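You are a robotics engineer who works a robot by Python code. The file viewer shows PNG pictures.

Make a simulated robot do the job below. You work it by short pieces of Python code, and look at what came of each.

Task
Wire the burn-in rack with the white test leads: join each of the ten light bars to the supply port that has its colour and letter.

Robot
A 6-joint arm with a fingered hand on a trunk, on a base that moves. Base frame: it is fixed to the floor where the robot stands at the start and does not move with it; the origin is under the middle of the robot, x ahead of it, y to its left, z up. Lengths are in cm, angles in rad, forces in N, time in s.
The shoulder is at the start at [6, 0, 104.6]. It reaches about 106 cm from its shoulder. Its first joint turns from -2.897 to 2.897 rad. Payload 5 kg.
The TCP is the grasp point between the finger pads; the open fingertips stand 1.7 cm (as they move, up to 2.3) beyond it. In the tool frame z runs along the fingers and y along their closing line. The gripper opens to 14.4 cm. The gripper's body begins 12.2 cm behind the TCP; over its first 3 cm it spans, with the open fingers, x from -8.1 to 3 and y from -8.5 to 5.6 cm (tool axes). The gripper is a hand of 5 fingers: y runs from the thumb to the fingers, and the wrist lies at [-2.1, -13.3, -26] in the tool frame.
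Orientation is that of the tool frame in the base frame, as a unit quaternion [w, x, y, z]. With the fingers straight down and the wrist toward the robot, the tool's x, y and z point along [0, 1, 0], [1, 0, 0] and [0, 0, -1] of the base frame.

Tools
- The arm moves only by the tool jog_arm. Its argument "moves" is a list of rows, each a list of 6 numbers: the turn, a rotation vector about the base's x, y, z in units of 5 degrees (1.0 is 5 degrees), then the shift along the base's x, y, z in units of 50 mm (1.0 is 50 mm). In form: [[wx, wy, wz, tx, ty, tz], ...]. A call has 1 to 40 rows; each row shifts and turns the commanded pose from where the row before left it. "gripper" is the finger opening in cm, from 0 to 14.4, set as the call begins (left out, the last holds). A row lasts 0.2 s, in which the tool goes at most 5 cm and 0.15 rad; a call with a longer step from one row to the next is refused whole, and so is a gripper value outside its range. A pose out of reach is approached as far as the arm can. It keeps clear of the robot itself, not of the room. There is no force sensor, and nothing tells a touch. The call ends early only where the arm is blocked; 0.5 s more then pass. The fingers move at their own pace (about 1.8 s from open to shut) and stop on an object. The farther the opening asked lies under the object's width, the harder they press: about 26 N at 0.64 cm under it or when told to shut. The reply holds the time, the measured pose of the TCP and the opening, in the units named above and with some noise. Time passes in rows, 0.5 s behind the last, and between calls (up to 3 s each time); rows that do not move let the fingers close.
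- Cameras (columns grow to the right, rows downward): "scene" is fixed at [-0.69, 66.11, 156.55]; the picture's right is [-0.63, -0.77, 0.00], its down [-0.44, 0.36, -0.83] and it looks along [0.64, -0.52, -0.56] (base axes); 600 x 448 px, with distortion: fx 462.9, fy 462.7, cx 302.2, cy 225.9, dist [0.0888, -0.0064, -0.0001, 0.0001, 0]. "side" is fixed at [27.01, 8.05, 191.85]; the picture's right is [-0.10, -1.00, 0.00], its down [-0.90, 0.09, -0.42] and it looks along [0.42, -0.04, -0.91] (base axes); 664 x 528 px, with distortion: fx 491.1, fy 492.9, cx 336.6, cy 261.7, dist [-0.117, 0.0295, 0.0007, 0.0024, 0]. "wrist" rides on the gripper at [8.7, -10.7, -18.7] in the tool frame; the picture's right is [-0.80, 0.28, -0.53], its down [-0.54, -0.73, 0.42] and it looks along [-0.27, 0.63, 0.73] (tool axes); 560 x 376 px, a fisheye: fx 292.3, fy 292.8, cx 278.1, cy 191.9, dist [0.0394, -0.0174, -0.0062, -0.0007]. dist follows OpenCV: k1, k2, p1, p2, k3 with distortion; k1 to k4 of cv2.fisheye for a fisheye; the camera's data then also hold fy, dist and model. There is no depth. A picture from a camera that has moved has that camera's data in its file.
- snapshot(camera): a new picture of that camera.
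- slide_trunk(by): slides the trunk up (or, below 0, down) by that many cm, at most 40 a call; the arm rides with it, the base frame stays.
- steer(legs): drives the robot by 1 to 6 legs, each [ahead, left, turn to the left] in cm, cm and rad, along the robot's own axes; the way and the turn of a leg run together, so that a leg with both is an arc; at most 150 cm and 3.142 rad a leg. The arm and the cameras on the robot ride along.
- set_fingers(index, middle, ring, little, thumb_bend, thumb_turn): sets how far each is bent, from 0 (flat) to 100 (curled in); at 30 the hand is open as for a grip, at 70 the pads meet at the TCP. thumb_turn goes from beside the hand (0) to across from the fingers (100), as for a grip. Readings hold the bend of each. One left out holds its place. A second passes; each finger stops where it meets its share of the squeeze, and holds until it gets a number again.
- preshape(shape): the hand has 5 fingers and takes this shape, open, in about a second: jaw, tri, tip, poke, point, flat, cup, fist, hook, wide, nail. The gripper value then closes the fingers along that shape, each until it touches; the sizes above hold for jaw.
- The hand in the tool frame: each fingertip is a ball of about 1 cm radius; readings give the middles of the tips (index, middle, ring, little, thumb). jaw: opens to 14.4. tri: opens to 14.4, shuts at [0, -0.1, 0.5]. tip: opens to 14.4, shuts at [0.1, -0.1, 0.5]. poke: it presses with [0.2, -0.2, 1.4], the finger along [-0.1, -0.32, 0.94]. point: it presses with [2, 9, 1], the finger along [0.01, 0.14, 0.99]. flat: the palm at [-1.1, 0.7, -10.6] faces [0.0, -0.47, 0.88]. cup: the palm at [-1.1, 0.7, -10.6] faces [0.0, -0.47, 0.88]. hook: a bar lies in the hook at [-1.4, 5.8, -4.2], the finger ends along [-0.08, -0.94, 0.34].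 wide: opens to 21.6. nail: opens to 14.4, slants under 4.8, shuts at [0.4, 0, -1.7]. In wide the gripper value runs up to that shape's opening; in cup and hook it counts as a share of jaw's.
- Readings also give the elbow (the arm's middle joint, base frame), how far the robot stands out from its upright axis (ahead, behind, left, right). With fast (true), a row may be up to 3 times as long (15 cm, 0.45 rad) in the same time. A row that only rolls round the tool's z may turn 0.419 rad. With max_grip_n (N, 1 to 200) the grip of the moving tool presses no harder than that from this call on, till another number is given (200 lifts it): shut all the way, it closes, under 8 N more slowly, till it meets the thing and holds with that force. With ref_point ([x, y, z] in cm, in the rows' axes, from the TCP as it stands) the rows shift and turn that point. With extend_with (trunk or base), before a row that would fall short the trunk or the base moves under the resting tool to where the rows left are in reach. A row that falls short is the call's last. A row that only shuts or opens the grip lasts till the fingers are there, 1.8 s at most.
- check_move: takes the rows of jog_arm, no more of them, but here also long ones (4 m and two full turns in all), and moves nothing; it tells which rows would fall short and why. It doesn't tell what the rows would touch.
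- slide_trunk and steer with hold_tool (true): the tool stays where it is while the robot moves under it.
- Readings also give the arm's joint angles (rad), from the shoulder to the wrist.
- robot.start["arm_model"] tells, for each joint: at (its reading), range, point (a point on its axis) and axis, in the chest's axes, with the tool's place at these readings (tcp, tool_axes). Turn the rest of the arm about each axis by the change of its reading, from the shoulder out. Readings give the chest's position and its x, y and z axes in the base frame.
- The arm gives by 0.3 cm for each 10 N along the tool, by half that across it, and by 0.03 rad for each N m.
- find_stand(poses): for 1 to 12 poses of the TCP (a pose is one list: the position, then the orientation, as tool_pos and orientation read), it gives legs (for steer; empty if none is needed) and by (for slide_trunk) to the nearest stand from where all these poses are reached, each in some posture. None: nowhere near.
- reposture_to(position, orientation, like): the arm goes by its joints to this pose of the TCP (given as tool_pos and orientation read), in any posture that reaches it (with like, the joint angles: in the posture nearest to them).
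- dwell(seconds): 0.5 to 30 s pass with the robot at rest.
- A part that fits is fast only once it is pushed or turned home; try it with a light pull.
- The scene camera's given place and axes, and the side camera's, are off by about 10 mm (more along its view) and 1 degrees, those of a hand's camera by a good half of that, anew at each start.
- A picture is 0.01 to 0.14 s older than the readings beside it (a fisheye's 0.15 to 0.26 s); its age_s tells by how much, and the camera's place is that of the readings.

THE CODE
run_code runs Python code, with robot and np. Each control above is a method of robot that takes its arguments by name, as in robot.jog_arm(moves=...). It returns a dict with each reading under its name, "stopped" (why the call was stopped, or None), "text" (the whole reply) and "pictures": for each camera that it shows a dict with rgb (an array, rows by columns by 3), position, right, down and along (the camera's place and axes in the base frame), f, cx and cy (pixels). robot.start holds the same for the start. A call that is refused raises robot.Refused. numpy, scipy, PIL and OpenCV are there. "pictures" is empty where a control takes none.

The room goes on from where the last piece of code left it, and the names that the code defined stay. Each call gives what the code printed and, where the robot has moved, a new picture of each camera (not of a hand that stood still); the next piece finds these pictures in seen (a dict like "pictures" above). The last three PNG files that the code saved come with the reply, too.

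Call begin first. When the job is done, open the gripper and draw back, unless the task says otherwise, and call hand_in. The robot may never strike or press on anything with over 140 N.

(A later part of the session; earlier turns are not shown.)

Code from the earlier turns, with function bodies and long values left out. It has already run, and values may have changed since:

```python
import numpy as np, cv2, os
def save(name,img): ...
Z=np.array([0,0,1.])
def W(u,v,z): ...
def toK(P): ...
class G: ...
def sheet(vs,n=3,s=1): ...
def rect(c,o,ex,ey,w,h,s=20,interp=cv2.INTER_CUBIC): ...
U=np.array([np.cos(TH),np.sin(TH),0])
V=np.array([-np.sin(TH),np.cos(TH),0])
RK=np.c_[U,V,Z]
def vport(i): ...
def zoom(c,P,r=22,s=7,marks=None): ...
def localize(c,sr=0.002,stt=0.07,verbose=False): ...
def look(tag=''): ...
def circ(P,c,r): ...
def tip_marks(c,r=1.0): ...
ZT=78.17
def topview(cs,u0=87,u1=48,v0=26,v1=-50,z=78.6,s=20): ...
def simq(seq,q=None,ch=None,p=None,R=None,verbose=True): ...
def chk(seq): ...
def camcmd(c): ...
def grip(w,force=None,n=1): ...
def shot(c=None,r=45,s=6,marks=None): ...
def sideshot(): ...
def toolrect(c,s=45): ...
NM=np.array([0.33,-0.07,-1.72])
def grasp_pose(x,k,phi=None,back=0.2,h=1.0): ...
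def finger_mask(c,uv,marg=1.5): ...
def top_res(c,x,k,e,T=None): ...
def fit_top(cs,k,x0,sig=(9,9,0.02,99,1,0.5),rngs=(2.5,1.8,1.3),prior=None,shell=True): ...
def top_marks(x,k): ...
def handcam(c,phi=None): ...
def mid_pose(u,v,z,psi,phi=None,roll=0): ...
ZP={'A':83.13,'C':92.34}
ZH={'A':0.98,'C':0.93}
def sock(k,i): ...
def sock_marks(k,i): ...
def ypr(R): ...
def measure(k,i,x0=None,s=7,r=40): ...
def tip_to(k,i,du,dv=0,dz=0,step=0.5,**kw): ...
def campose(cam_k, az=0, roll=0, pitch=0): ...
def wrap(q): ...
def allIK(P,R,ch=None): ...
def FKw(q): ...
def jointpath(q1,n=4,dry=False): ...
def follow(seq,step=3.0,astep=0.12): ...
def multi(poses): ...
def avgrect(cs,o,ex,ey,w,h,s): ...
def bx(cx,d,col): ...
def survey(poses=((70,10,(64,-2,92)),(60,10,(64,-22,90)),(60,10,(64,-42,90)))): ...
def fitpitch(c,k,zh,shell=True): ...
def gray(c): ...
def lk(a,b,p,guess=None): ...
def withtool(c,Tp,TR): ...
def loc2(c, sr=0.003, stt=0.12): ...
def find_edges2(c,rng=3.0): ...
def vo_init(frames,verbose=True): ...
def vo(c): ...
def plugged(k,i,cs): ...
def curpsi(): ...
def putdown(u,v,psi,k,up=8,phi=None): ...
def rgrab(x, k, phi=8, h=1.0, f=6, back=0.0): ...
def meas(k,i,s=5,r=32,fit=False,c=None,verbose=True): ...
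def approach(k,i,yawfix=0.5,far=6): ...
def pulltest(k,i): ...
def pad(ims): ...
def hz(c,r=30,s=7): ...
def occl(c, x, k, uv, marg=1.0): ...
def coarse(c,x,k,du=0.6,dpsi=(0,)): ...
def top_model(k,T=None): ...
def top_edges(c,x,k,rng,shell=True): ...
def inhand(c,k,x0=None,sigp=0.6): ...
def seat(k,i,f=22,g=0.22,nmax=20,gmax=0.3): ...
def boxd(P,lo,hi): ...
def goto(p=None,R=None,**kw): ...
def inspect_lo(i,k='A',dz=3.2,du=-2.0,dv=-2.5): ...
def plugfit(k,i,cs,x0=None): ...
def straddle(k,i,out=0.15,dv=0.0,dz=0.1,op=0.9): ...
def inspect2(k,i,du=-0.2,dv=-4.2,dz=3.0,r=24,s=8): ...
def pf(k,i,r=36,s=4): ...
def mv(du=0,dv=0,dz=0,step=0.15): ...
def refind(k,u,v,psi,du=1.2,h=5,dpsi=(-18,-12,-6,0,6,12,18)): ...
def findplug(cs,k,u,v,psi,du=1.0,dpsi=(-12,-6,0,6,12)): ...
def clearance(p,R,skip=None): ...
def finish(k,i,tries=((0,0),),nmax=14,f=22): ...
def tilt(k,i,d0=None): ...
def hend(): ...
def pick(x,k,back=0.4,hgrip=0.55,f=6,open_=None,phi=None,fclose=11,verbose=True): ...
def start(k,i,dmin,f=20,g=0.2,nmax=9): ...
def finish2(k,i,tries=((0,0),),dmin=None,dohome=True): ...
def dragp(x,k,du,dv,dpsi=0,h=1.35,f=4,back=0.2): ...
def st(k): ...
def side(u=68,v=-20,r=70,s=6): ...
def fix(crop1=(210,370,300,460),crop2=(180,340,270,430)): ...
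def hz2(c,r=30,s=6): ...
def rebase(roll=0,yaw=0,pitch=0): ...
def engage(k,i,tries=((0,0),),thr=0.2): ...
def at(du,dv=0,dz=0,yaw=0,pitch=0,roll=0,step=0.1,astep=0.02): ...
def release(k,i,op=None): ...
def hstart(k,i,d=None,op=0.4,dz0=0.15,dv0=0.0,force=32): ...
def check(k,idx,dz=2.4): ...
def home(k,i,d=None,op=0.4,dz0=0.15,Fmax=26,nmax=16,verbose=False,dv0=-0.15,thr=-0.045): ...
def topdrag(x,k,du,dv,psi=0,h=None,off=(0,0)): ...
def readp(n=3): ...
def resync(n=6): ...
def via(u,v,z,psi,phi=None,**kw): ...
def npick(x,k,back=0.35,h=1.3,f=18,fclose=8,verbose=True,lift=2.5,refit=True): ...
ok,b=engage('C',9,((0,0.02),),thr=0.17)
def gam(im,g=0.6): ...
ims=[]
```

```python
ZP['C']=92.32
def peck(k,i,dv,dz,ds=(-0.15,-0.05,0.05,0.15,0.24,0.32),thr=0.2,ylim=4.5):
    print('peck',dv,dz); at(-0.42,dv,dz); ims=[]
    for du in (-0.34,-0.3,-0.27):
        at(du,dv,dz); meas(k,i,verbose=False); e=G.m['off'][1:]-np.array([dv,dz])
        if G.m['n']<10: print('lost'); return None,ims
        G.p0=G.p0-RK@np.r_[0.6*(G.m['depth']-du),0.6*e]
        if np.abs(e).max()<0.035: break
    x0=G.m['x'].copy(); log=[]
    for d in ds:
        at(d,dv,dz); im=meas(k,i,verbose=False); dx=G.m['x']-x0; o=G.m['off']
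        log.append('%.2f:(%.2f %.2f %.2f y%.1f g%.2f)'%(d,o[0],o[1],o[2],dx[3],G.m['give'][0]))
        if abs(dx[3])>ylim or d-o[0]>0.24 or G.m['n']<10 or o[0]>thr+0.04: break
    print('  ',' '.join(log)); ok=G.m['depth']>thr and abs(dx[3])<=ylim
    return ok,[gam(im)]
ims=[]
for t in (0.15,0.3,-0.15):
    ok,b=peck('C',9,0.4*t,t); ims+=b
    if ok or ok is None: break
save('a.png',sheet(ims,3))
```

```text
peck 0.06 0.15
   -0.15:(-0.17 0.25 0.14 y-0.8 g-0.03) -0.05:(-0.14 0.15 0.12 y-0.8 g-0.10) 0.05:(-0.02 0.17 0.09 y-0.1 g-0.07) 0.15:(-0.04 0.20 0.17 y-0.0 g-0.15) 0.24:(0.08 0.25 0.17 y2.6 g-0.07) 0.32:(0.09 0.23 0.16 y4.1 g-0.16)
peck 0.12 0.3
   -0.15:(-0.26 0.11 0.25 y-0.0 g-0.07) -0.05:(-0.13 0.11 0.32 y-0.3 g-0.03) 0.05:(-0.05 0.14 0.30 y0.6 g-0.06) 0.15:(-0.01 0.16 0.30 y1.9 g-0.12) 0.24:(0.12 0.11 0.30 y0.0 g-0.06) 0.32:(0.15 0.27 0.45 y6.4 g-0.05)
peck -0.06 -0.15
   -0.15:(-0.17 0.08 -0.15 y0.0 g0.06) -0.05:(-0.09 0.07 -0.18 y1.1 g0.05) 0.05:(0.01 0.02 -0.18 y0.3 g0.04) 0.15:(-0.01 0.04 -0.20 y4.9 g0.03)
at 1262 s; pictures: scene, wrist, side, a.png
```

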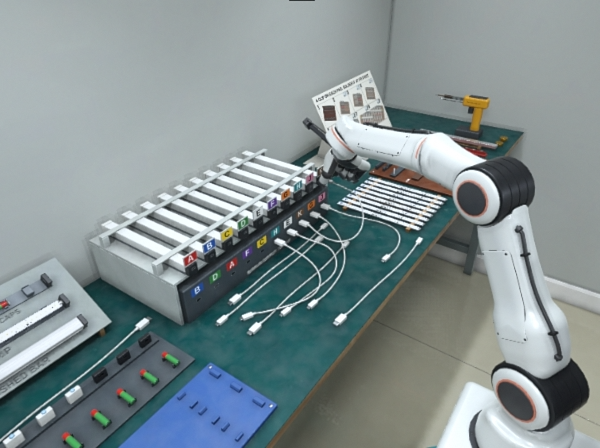

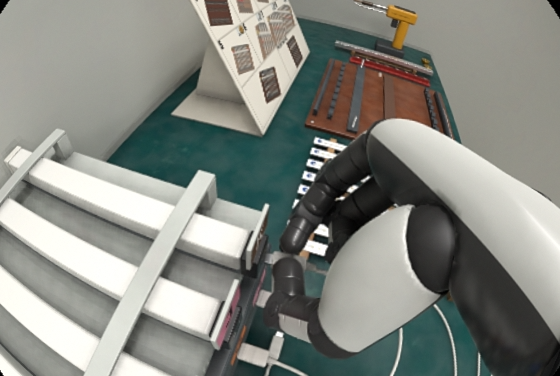

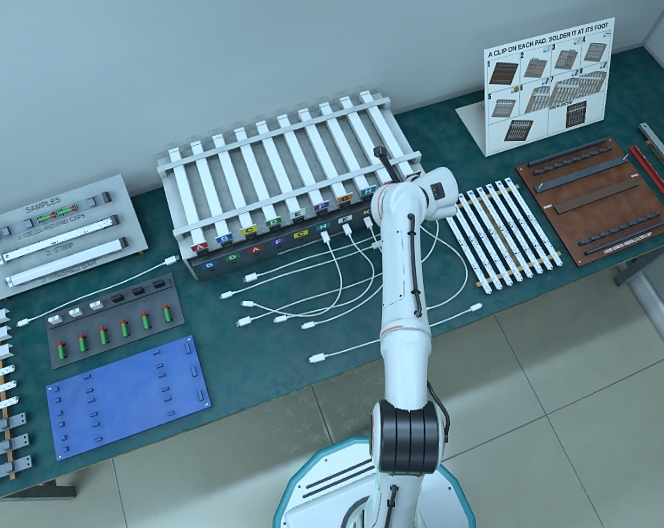

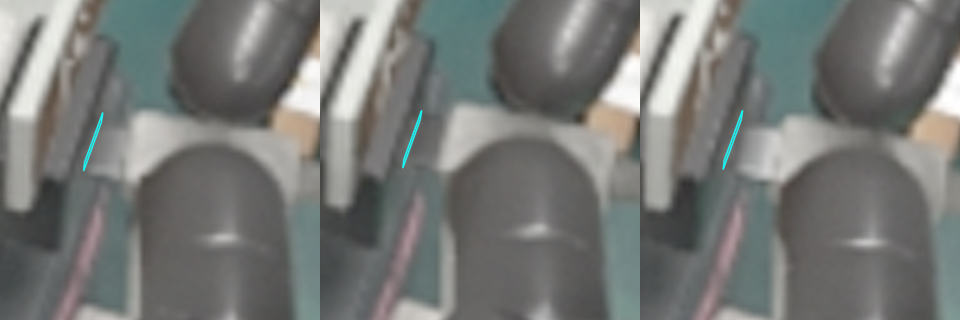

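```python
at(-0.42,0.08,0.2); grip(0,40,2); im=meas('C',9); print(G.last['grip_width'])
ok,b=peck('C',9,0.07,0.22,ds=(-0.1,0.03,0.13,0.22,0.3,0.38,0.46),thr=0.3,ylim=6); print(G.xi.round(2))
c=G.m['c']; save('a.png',sheet([gam(zoom(c,W(*sock('C',9))-1.3*U,28,9,sock_marks('C',9)+top_marks(G.m['xw'],'C'))),gam(zoom(c,W(*sock('C',9))-1.3*U,28,9))],2))
```

```text
cmd [-0.42  0.08  0.2 ] give [0.16 0.05 0.05] 109 | hand [-0.5   0.16  2.11] 0 | tip [-0.5   0.23  0.2 ]
0.03
peck 0.07 0.22
lost
[-0.44  0.1   0.75  5.11 -0.    0.03]
at 1267 s; pictures: scene, wrist, side, a.png
```

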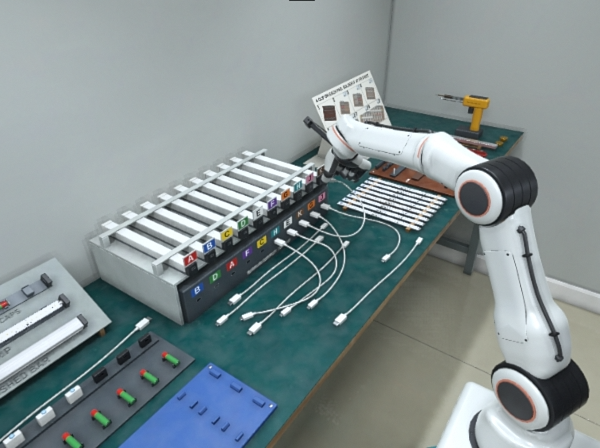

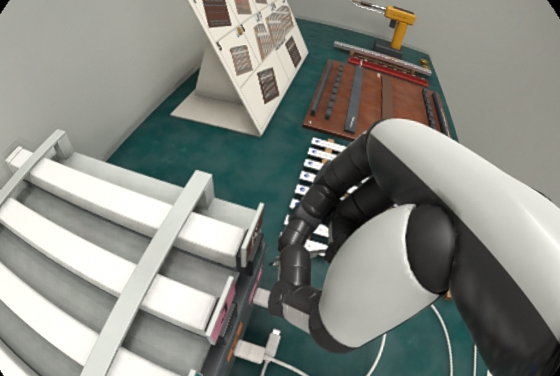

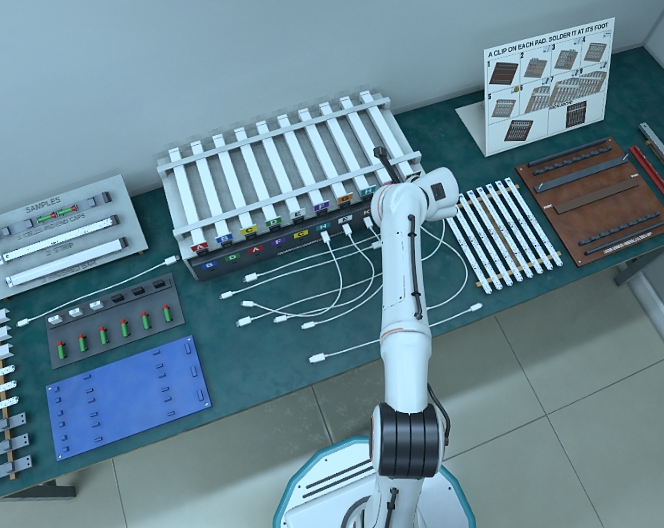

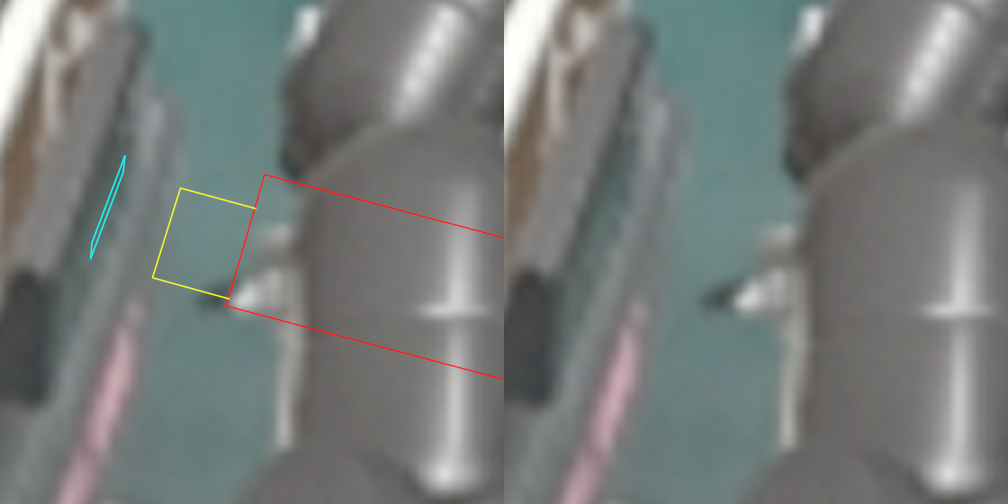

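```python
goto(G.cp-4*U,step=1.5,check=False); via(70,-40,94,0,grip=2.4,force=20); via(64,-44,92,50,10); robot.dwell(seconds=0.5); c1=localize(look())
via(62,-48,92,75,10); robot.dwell(seconds=0.5); c2=localize(look())
save('b.png',topview([c1,c2],u0=87,u1=50,v0=-15,v1=-55,s=20)); save('a.png',fix((170,350,330,510),(170,310,290,430)))
```

```text
at 1274 s; pictures: scene, wrist, side, b.png, a.png
```

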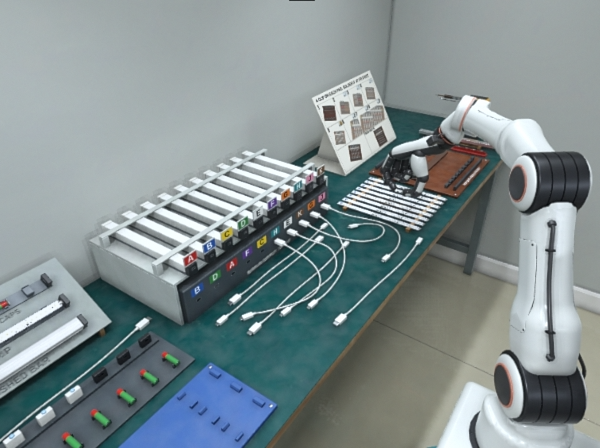

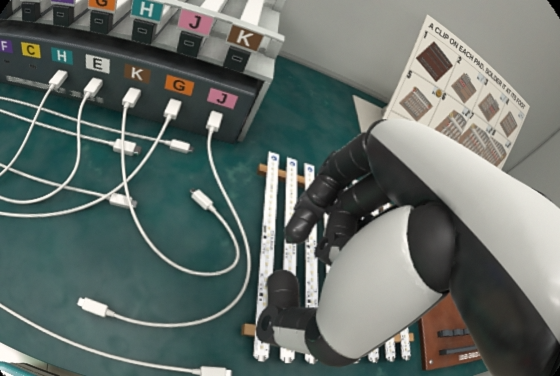

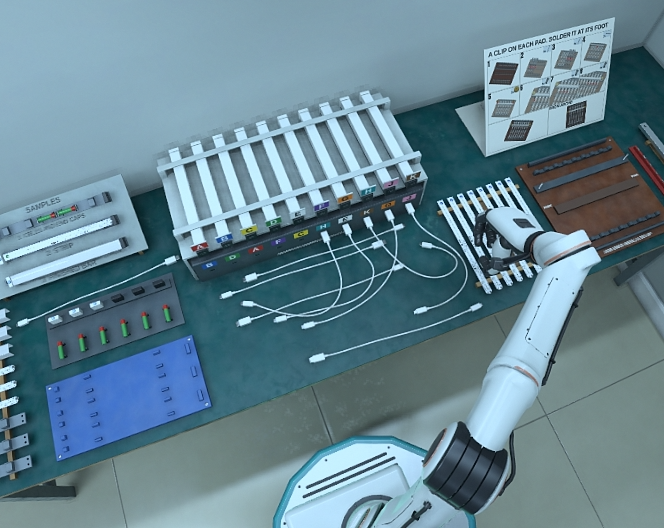

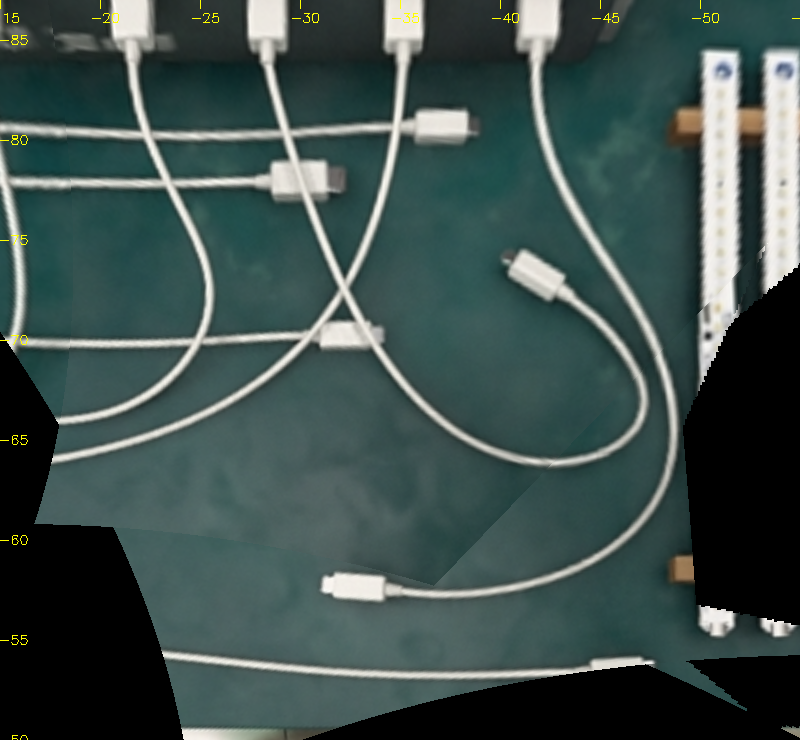

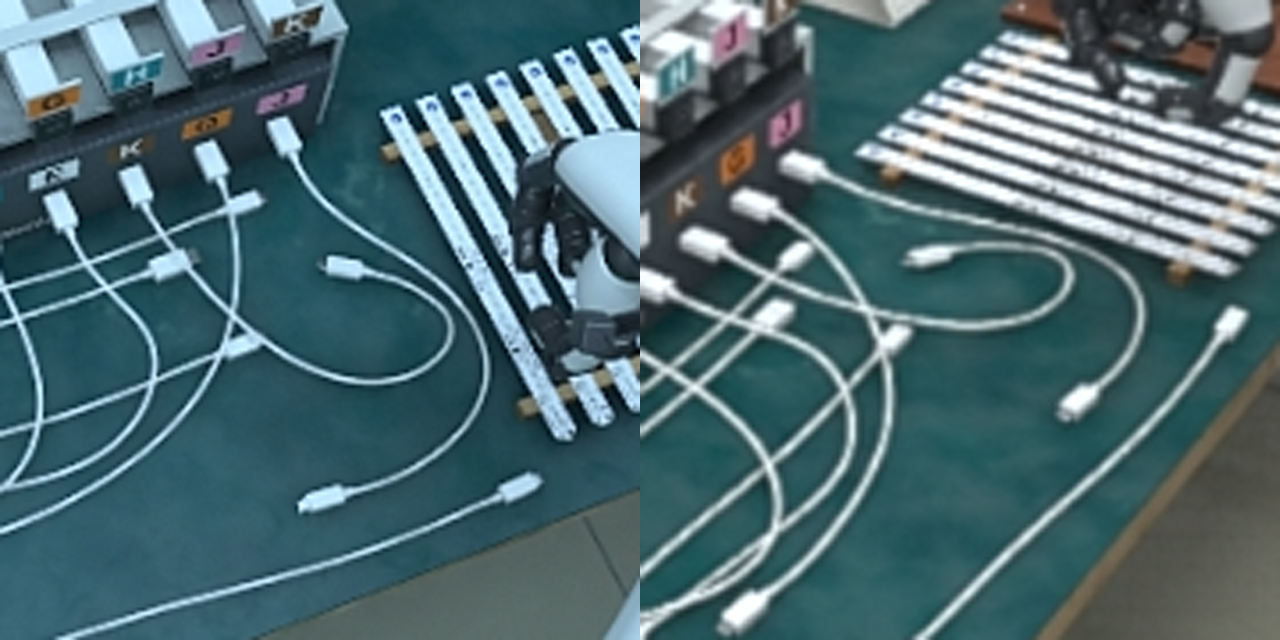

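```python
c=vo(G.views[702]); c3=G.cs[1]
a=rect(c,W(86,vport(8)+3,96.25),-V,-U,6,3,70).copy(); b=rect(localize(G.views[693]),W(86,vport(8)+3,96.25),-V,-U,6,3,70).copy(); d=rect(c3,W(86,vport(5)+3,96.25),-V,-U,6,3,70).copy()
e=rect(c3,W(84.42,vport(5)+3,97.5),-V,-Z,6,3,70).copy()
for im in (a,b,d):
    for u in (84,84.5,85,85.5): y=int((86-u)*70); cv2.line(im,(0,y),(25,y),(255,0,0)); cv2.putText(im,str(u),(27,y+4),0,0.4,(255,0,0))
for z in (95.5,96,96.5,97): y=int((97.5-z)*70); cv2.line(e,(0,y),(25,y),(255,0,0)); cv2.putText(e,str(z),(27,y+4),0,0.4,(255,0,0))
save('a.png',sheet([a,b,d,e],2))
for i in (3,4,5):
    print(i,simq([mid_pose(76,-20,100,90),mid_pose(84.6,vport(i),99,90),mid_pose(84.6,vport(i),96.8,90)]))
print(chk([mid_pose(76,-20,100,90),mid_pose(84.6,vport(4),99,90),mid_pose(84.6,vport(4),96.8,90)]))
```

```text
[ 76.07  -19.484  98.326] [ 0.569  0.314  0.     1.321  0.342  1.417 -0.956] E 0.00 marg 1.15 q6min 1.25 wrist [ 62.77  -33.544 120.297]
[84.67  -5.366 97.326] [ 0.281  0.39   0.     1.24   0.325  1.192 -0.629] E 0.00 marg 1.20 q6min 1.19 wrist [ 71.37  -19.426 119.297]
[84.67  -5.366 95.126] [ 0.281  0.39   0.     1.294  0.364  1.14  -0.652] E 0.00 marg 1.26 q6min 1.14 wrist [ 71.37  -19.426 117.097]
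3 True
[ 76.07  -19.484  98.326] [ 0.569  0.314  0.     1.321  0.342  1.417 -0.956] E 0.00 marg 1.15 q6min 1.25 wrist [ 62.77  -33.544 120.297]
[ 84.67  -11.166  97.326] [ 0.375  0.449  0.     1.156  0.322  1.287 -0.727] E 0.00 marg 1.12 q6min 1.29 wrist [ 71.37  -25.227 119.297]
[ 84.67  -11.166  95.126] [ 0.375  0.446  0.     1.213  0.358  1.236 -0.749] E 0.00 marg 1.18 q6min 1.24 wrist [ 71.37  -25.227 117.097]
4 True
[ 76.07  -19.484  98.326] [ 0.569  0.314  0.     1.321  0.342  1.417 -0.956] E 0.00 marg 1.15 q6min 1.25 wrist [ 62.77  -33.544 120.297]
[ 84.67  -16.967  97.326] [ 0.462  0.529  0.     1.036  0.303  1.394 -0.812] E 0.00 marg 1.00 q6min 1.39 wrist [ 71.37  -31.027 119.297]
[ 84.67  -16.967  95.126] [ 0.462  0.523  0.     1.098  0.338  1.341 -0.833] E 0.00 marg 1.06 q6min 1.34 wrist [ 71.37  -31.027 117.097]
5 True
every row is in reach
fingertips at the last pose, as now bent (base frame): [[87.1, 11.3, 96.8], [85.4, 6.9, 100.5], [85.6, 4.3, 100.5], [85.9, 2.4, 100.5], [82.6, 9.9, 96.9]]
at 1274 s; pictures: scene, wrist, side, a.png
```

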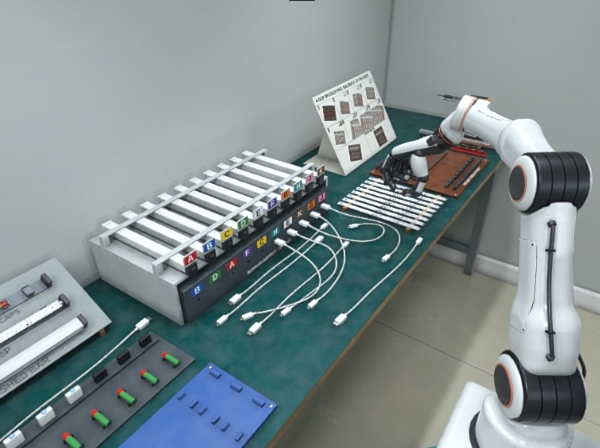

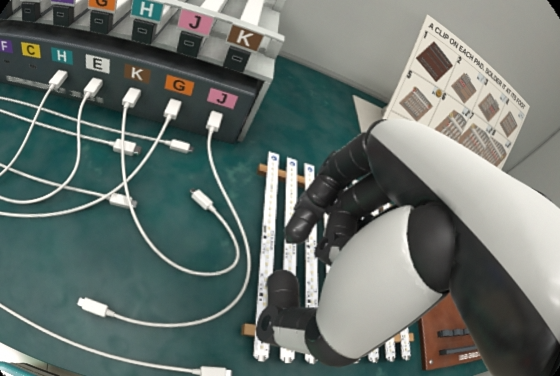

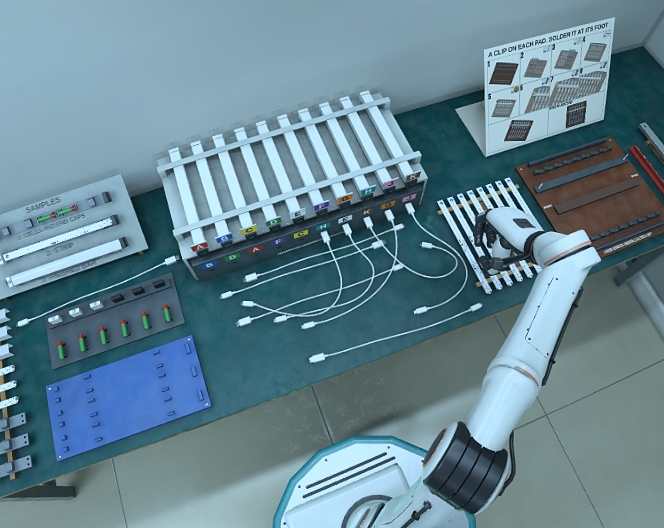

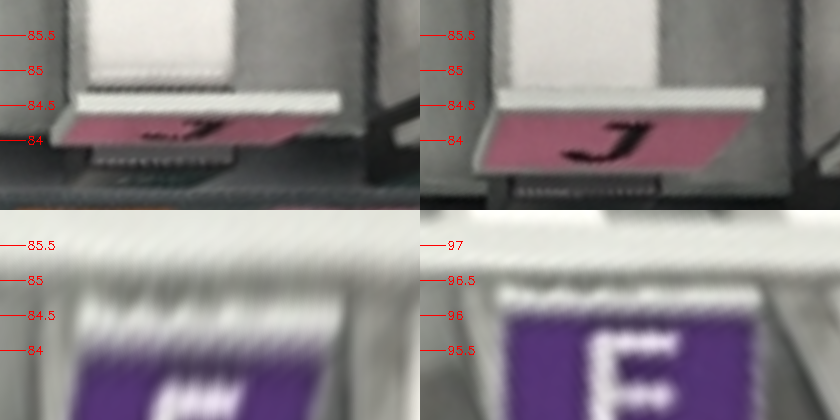

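```python
x=findplug([c1,c2],'C',73.2,-41.8,57)
ims=npick(x,'C',back=0.45,h=1.25,f=14)
via(72,-36,90,70,step=2); via(76,-22,99.5,90,step=2); st('C'); via(84.57,vport(5)-0.45,99.0,90,step=1.5); robot.dwell(seconds=0.5)
def am(k,verbose=True):
    c=loc2(look()); x,n,mad,pt,Rt=inhand(c,k,G.xi)
    if n>=10: G.xi=x
    pw=toK(c['Tp']+c['TR']@pt); m=toK(c['Tp']+c['TR']@NM); G.a=dict(c=c,pw=pw,m=m,n=n,e=toK(c['Tp']-c['cp']),xw=np.r_[pw,ypr(c['TR']@Rt)])
    if verbose: print(' gw %.2f'%c['gw'],'mid',m.round(2),'e',G.a['e'].round(2),'rd',toK(c['tp']-c['cp']).round(2),c['n'],'| hand',x[[0,1,3]].round(2),n,'plug',pw.round(2))
    return gam(zoom(c,W(*pw),36,5),0.8)
ims.append(am('C'))
save('a.png',sheet(pad(ims),3))
```

```text
plug C [ 73.22 -41.78  78.62  57.53   0.06  -0.01] 60 0.12
e [0.16 0.11 0.09] refit [-0.01 -0.02  0.    0.22 -0.04 -0.01] 28 0.17
 down gw 1.48 h 1.20 inhand [ 0.01 -0.04 -0.54] 30 [ 0.47  1.78 -1.61  0.28 -1.86 -1.79]
 shut gw 0.68 h 1.20 inhand [ 0.05  0.08 -1.59] 19 [ 0.59  1.34 -1.54  0.32 -1.43 -1.67]
 firm gw 0.51 h 1.19 inhand [0.05 0.26 7.19] 15 [ 0.65  1.19 -1.58  0.24 -1.57 -1.65]
h [1.2  1.25 1.2  1.19] ZH 0.91
 up gw 0.49 h 1.67 inhand [0.1  0.12 0.9 ] 21 [ 0.59  1.34 -1.59  0.18 -1.5  -1.77]
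 lift gw 0.43 h 3.69 inhand [ 0.05  0.14 -0.72] 22 [ 0.59  1.34 -1.59  0.18 -1.5  -1.77]
gw 0.43 inhand [0.08 0.1  0.32] 22 [ 0.51  1.32 -1.52  0.18 -1.5  -1.77]
 gw 0.43 mid [ 84.8  -17.76  98.89] e [ 0.23  0.17 -0.1 ] rd [ 0.27  0.12 -0.02] 141 | hand [0.07 0.08 1.54] 15 plug [ 84.79 -17.17  98.13]
at 1289 s; pictures: scene, wrist, side, a.png
```

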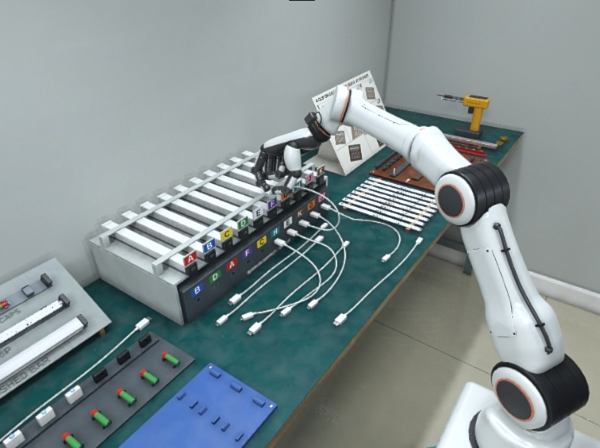

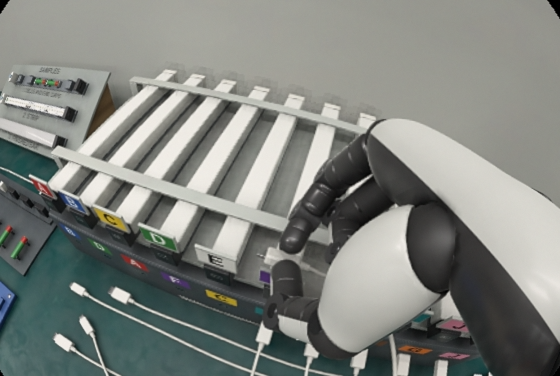

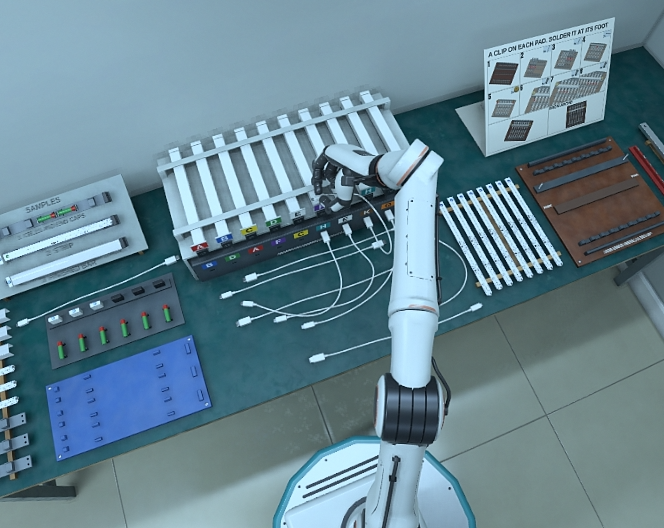

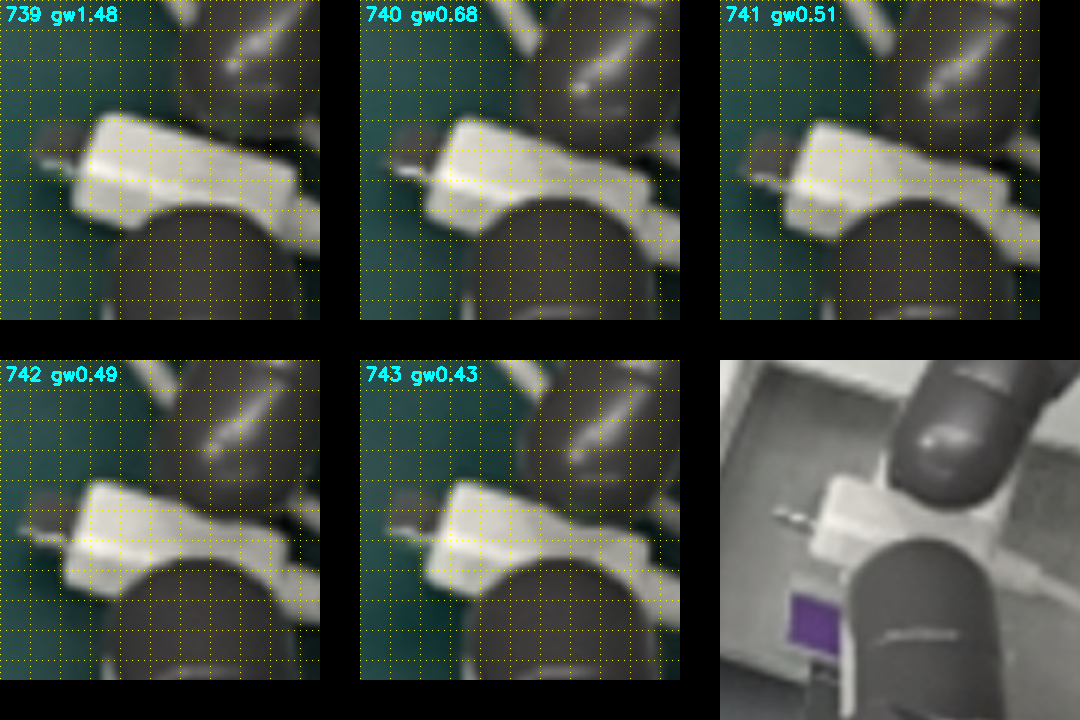

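```python
ZR=96.18; UR=84.57
def tomid(u,v,z,step=0.3):
    goto(G.cp+RK@(np.array([u,v,z])-(toK(G.cp+G.cR@NM)+G.ea)),step=step,check=False,tol=1.5)
G.ea=G.a['e'].copy(); ims=[]
tomid(UR-0.02,vport(5)-0.4,ZR+1.7); robot.dwell(seconds=0.5); ims.append(am('C')); G.ea=0.5*(G.ea+G.a['e'])
tomid(UR-0.02,vport(5)-0.4,ZR+1.35); ims.append(am('C')); grip(0,5,1)
for h in (1.15,1.0,0.85,0.7):
    tomid(UR-0.02,vport(5)-0.4,ZR+h,0.1); ims.append(am('C'))
save('a.png',sheet(pad(ims),3))
```

```text
gw 0.43 mid [ 84.57 -18.    97.93] e [ 0.24  0.06 -0.05] rd [0.17 0.05 0.13] 146 | hand [0.07 0.08 1.41] 18 plug [ 84.55 -17.41  97.17]
 gw 0.43 mid [ 84.59 -17.97  97.65] e [0.27 0.03 0.04] rd [0.19 0.17 0.  ] 142 | hand [0.07 0.27 1.01] 17 plug [ 84.39 -17.39  96.89]
 gw 0.53 mid [ 84.58 -17.97  97.52] e [0.26 0.04 0.11] rd [0.16 0.16 0.16] 137 | hand [0.07 0.08 0.58] 20 plug [ 84.56 -17.38  96.76]
 gw 0.55 mid [ 84.59 -17.93  97.38] e [0.27 0.07 0.12] rd [ 0.2  -0.02  0.22] 140 | hand [0.08 0.11 1.67] 18 plug [ 84.55 -17.33  96.62]
 gw 0.55 mid [ 84.6  -17.91  97.38] e [0.28 0.1  0.27] rd [ 0.2  -0.01  0.36] 142 | hand [0.05 0.28 2.33] 13 plug [ 84.39 -17.34  96.62]
 gw 0.59 mid [ 84.59 -17.91  97.33] e [0.27 0.09 0.37] rd [ 0.2  -0.01  0.47] 144 | hand [0.07 0.07 1.93] 18 plug [ 84.59 -17.33  96.57]
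at 1294 s; pictures: scene, wrist, side, a.png
```

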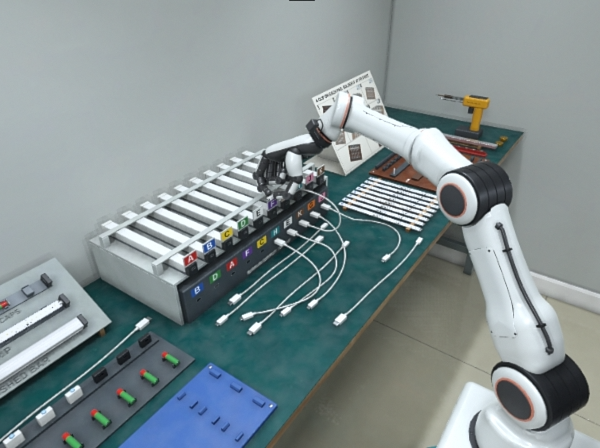

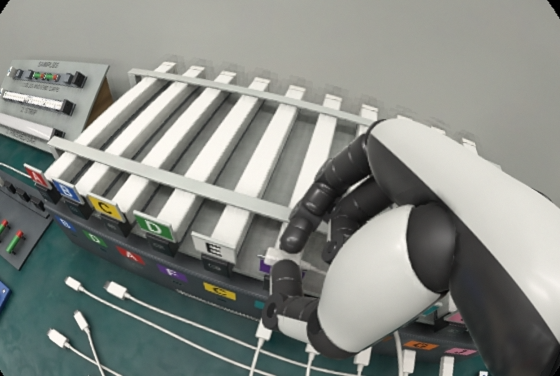

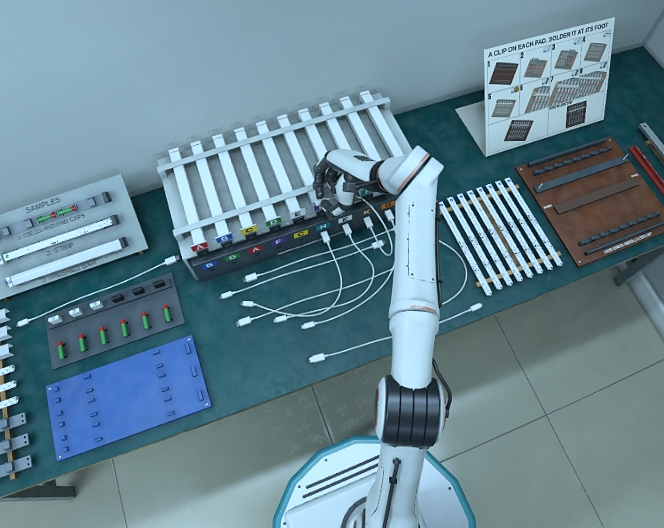

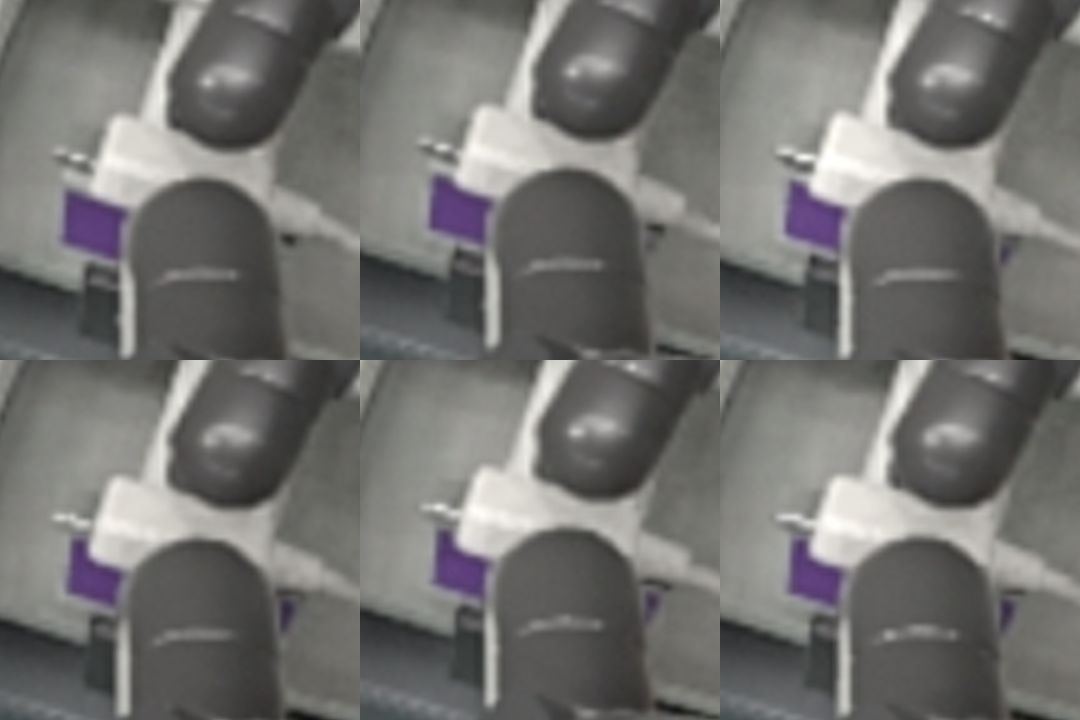

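```python
grip(0.95,20,3); ims=[am('C')]
for h in (0.6,0.5):
    tomid(UR-0.02,vport(5)-0.4,ZR+h,0.1); ims.append(am('C'))
save('a.png',sheet(pad(ims),3))
```

```text
gw 0.97 mid [ 84.61 -17.9   97.07] e [0.29 0.1  0.11] rd [0.18 0.12 0.04] 140 | hand [ 0.07 -0.21  4.49] 28 plug [ 84.89 -17.31  96.31]
 gw 1.01 mid [ 84.63 -17.9   96.92] e [0.31 0.11 0.06] rd [0.15 0.1  0.14] 144 | hand [ 0.09 -0.5   0.21] 29 plug [ 85.19 -17.29  96.16]
 gw 1.04 mid [ 84.63 -17.89  96.89] e [0.31 0.11 0.14] rd [0.15 0.08 0.2 ] 141 | hand [ 0.08 -0.54  0.41] 29 plug [ 85.23 -17.29  96.13]
at 1297 s; pictures: scene, wrist, side, a.png
```

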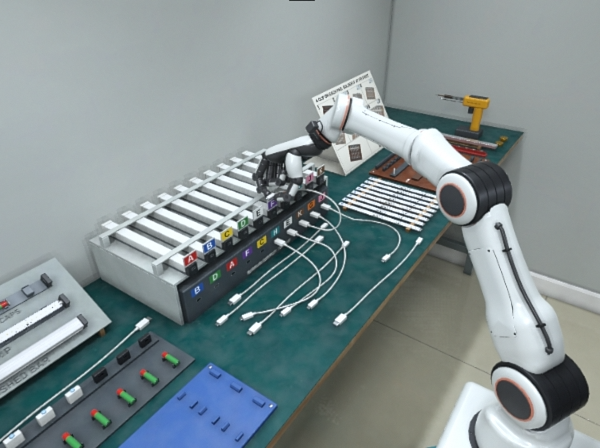

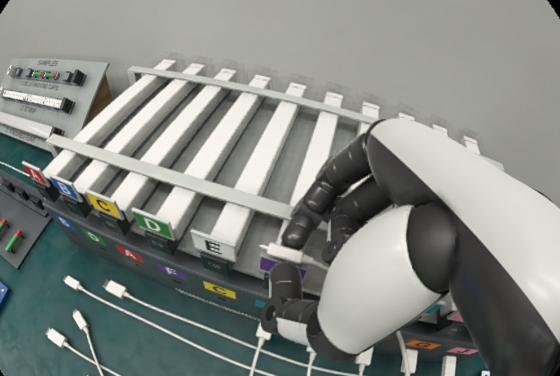

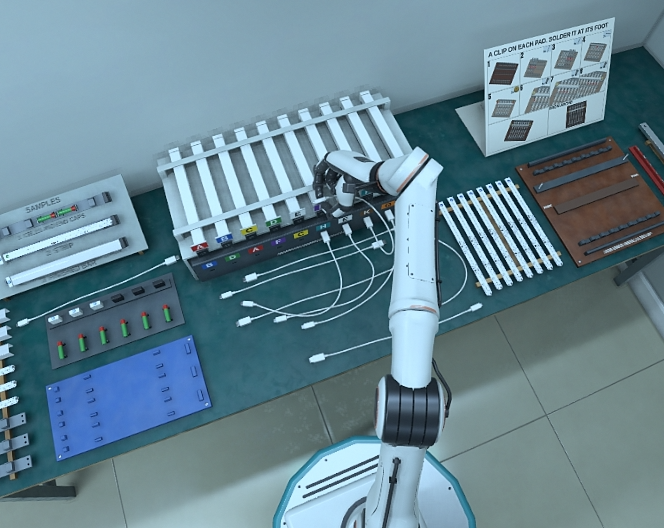

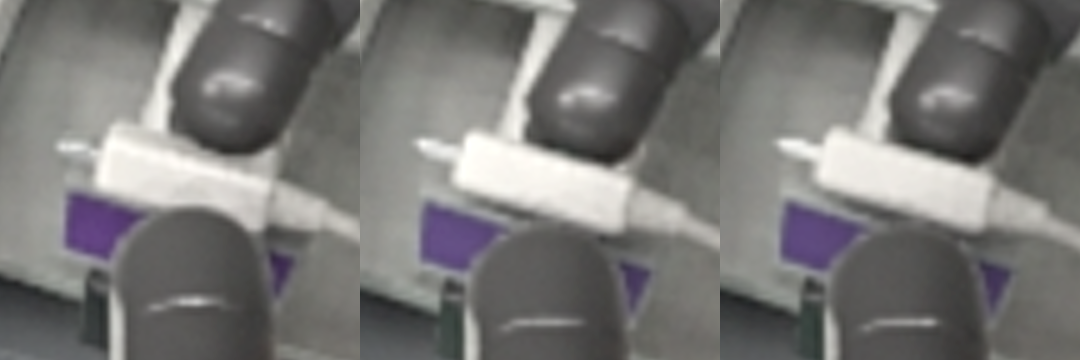

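```python
grip(0,12,4); ims=[am('C')]; goto(G.cp+2.5*Z,step=0.8,check=False); ims.append(hz2(look(),30,6))
via(76,-22,99,90,step=2); via(70,-34,90,50,step=2); via(68,-39,84,20,step=2)
goto(*mid_pose(68,-39.2,ZT+2.7,20,roll=24),step=1); ims.append(hz2(look(),30,6))
grip(2.6,20,4); goto(G.cp+2.5*Z,step=1.2); via(66,-37,ZT+6,20); robot.dwell(seconds=0.5); c=camcmd(look()); ims.append(zoom(c,W(68,-39.8,78.6),36,5))
save('a.png',sheet(pad(ims),4))
```

```text
gw 0.77 mid [ 84.58 -17.91  96.71] e [ 0.26  0.09 -0.05] rd [ 0.13 -0.01 -0.02] 146 | hand [ 0.1  -0.66  0.51] 17 plug [ 85.3  -17.29  95.94]
at 1311 s; pictures: scene, wrist, side, a.png
```

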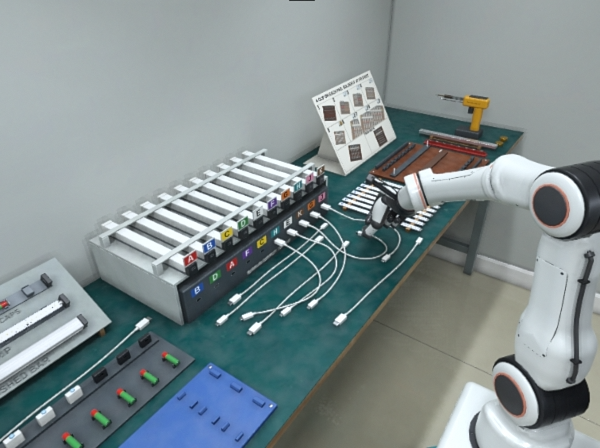

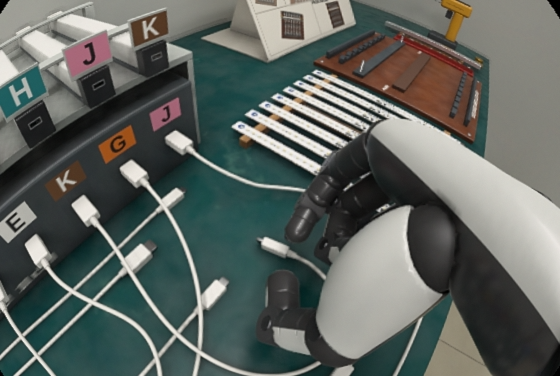

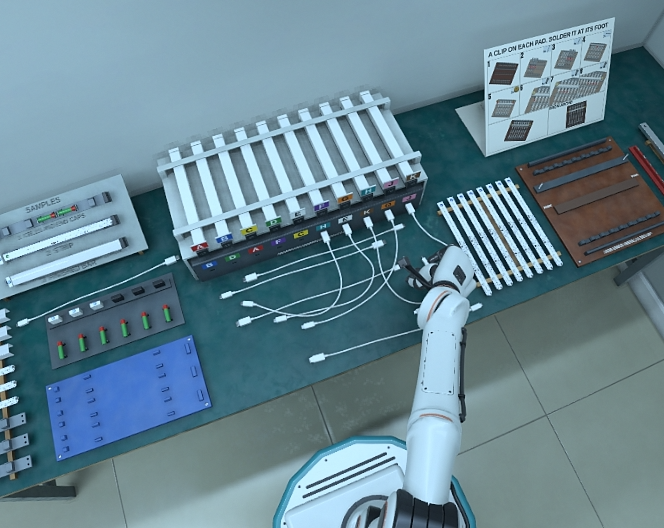

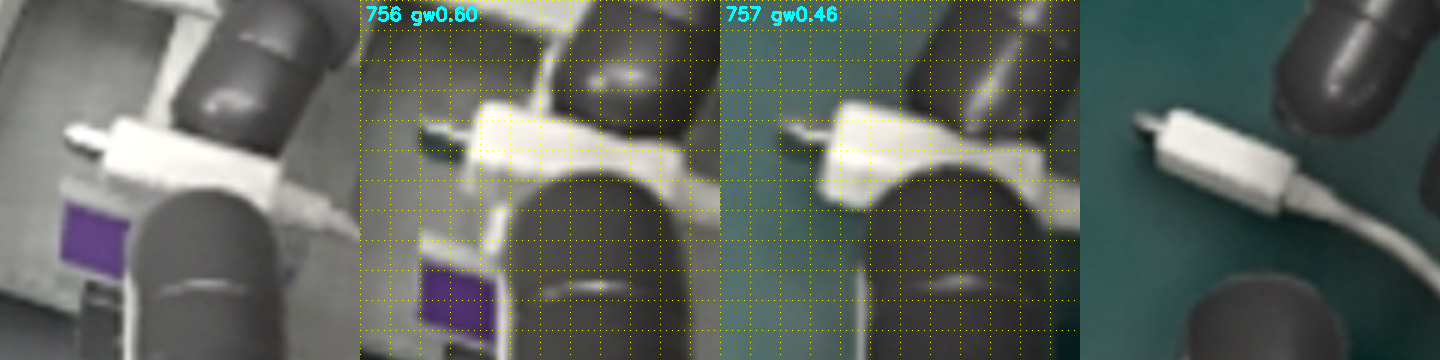

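```python
ims=[];cc=[]
for p in [(62,-46,85,0),(63,-43,84,60),(69,-34,83,-30)]:
    via(*p); robot.dwell(seconds=0.5); c=camcmd(look()); cc.append(c); print(toK(c['position']).round(1)); ims.append(zoom(c,W(68,-39.8,78.7),30,7))
save('a.png',sheet(ims,3)); save('b.png',topview(cc[1:2],u0=85,u1=55,v0=-22,v1=-52,s=20))
```

```text
[ 62.1 -36.  103.9]
[ 54.4 -37.9 102.9]
[ 74.1 -25.4 101.9]
at 1321 s; pictures: scene, wrist, side, a.png, b.png
```

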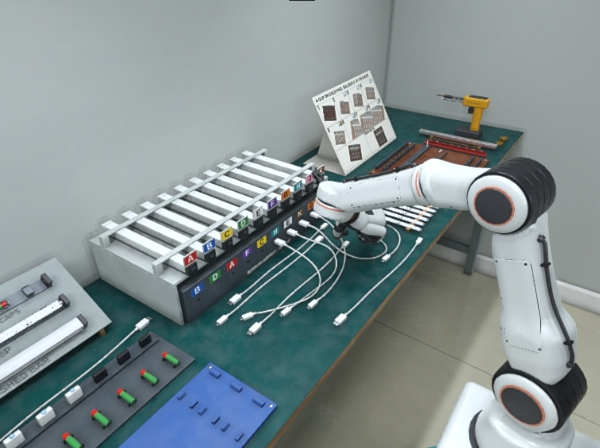

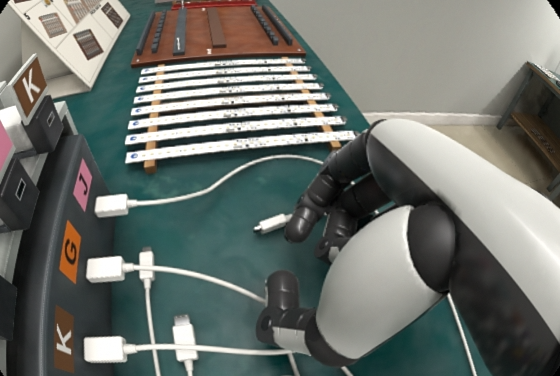

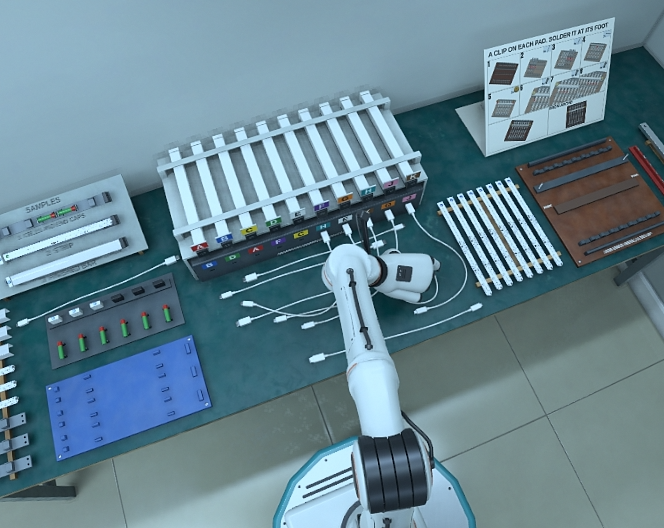

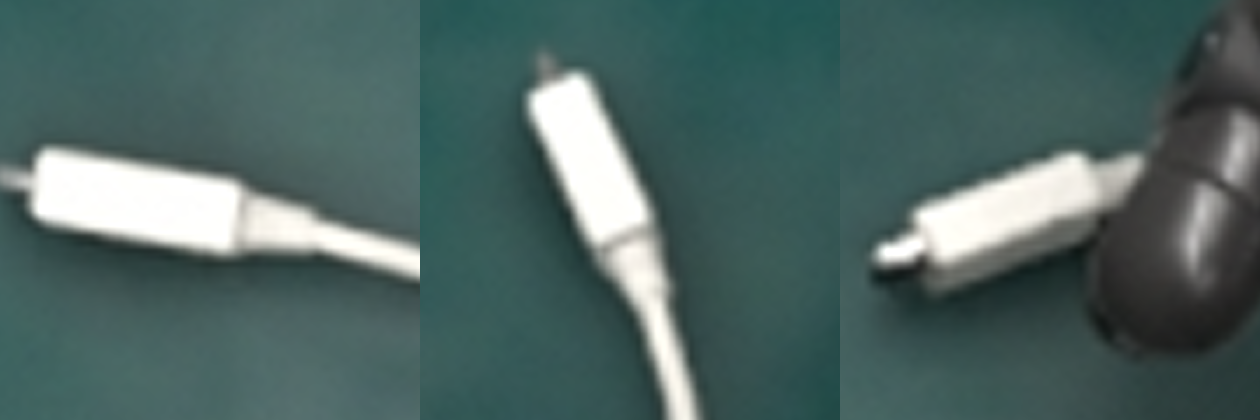

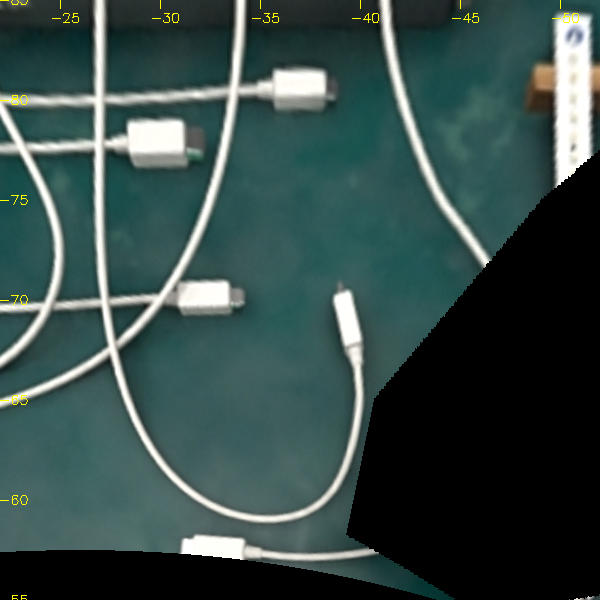

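```python
def topple(u,v,psi,side=-1,h=1.65):
    # side=-1: the thumb pushes it to its right; +1: the index pushes it to its left
    a=np.radians(psi+90); n=np.array([np.cos(a),np.sin(a)]); p=np.array([u,v])+side*0.7*n
    via(p[0],p[1],ZT+4.3,psi,grip=3.4,force=20); via(p[0],p[1],ZT+h,psi,step=1)
    p=p+side*2.0*n; via(p[0],p[1],ZT+h,psi,step=0.3); goto(G.cp+2.7*Z,step=1.4)
topple(68.9,-39.3,5)
via(63,-43,84,60); robot.dwell(seconds=0.5); c=localize(look()); x=findplug([c],'C',68.8,-40.4,8,du=1.0)
save('a.png',zoom(c,W(*x[:3]),30,7,top_marks(x,'C')))
```

```text
plug C [ 68.92 -40.43  78.62  14.59  -0.11   0.07] 23 0.32
at 1329 s; pictures: scene, wrist, side, a.png
```

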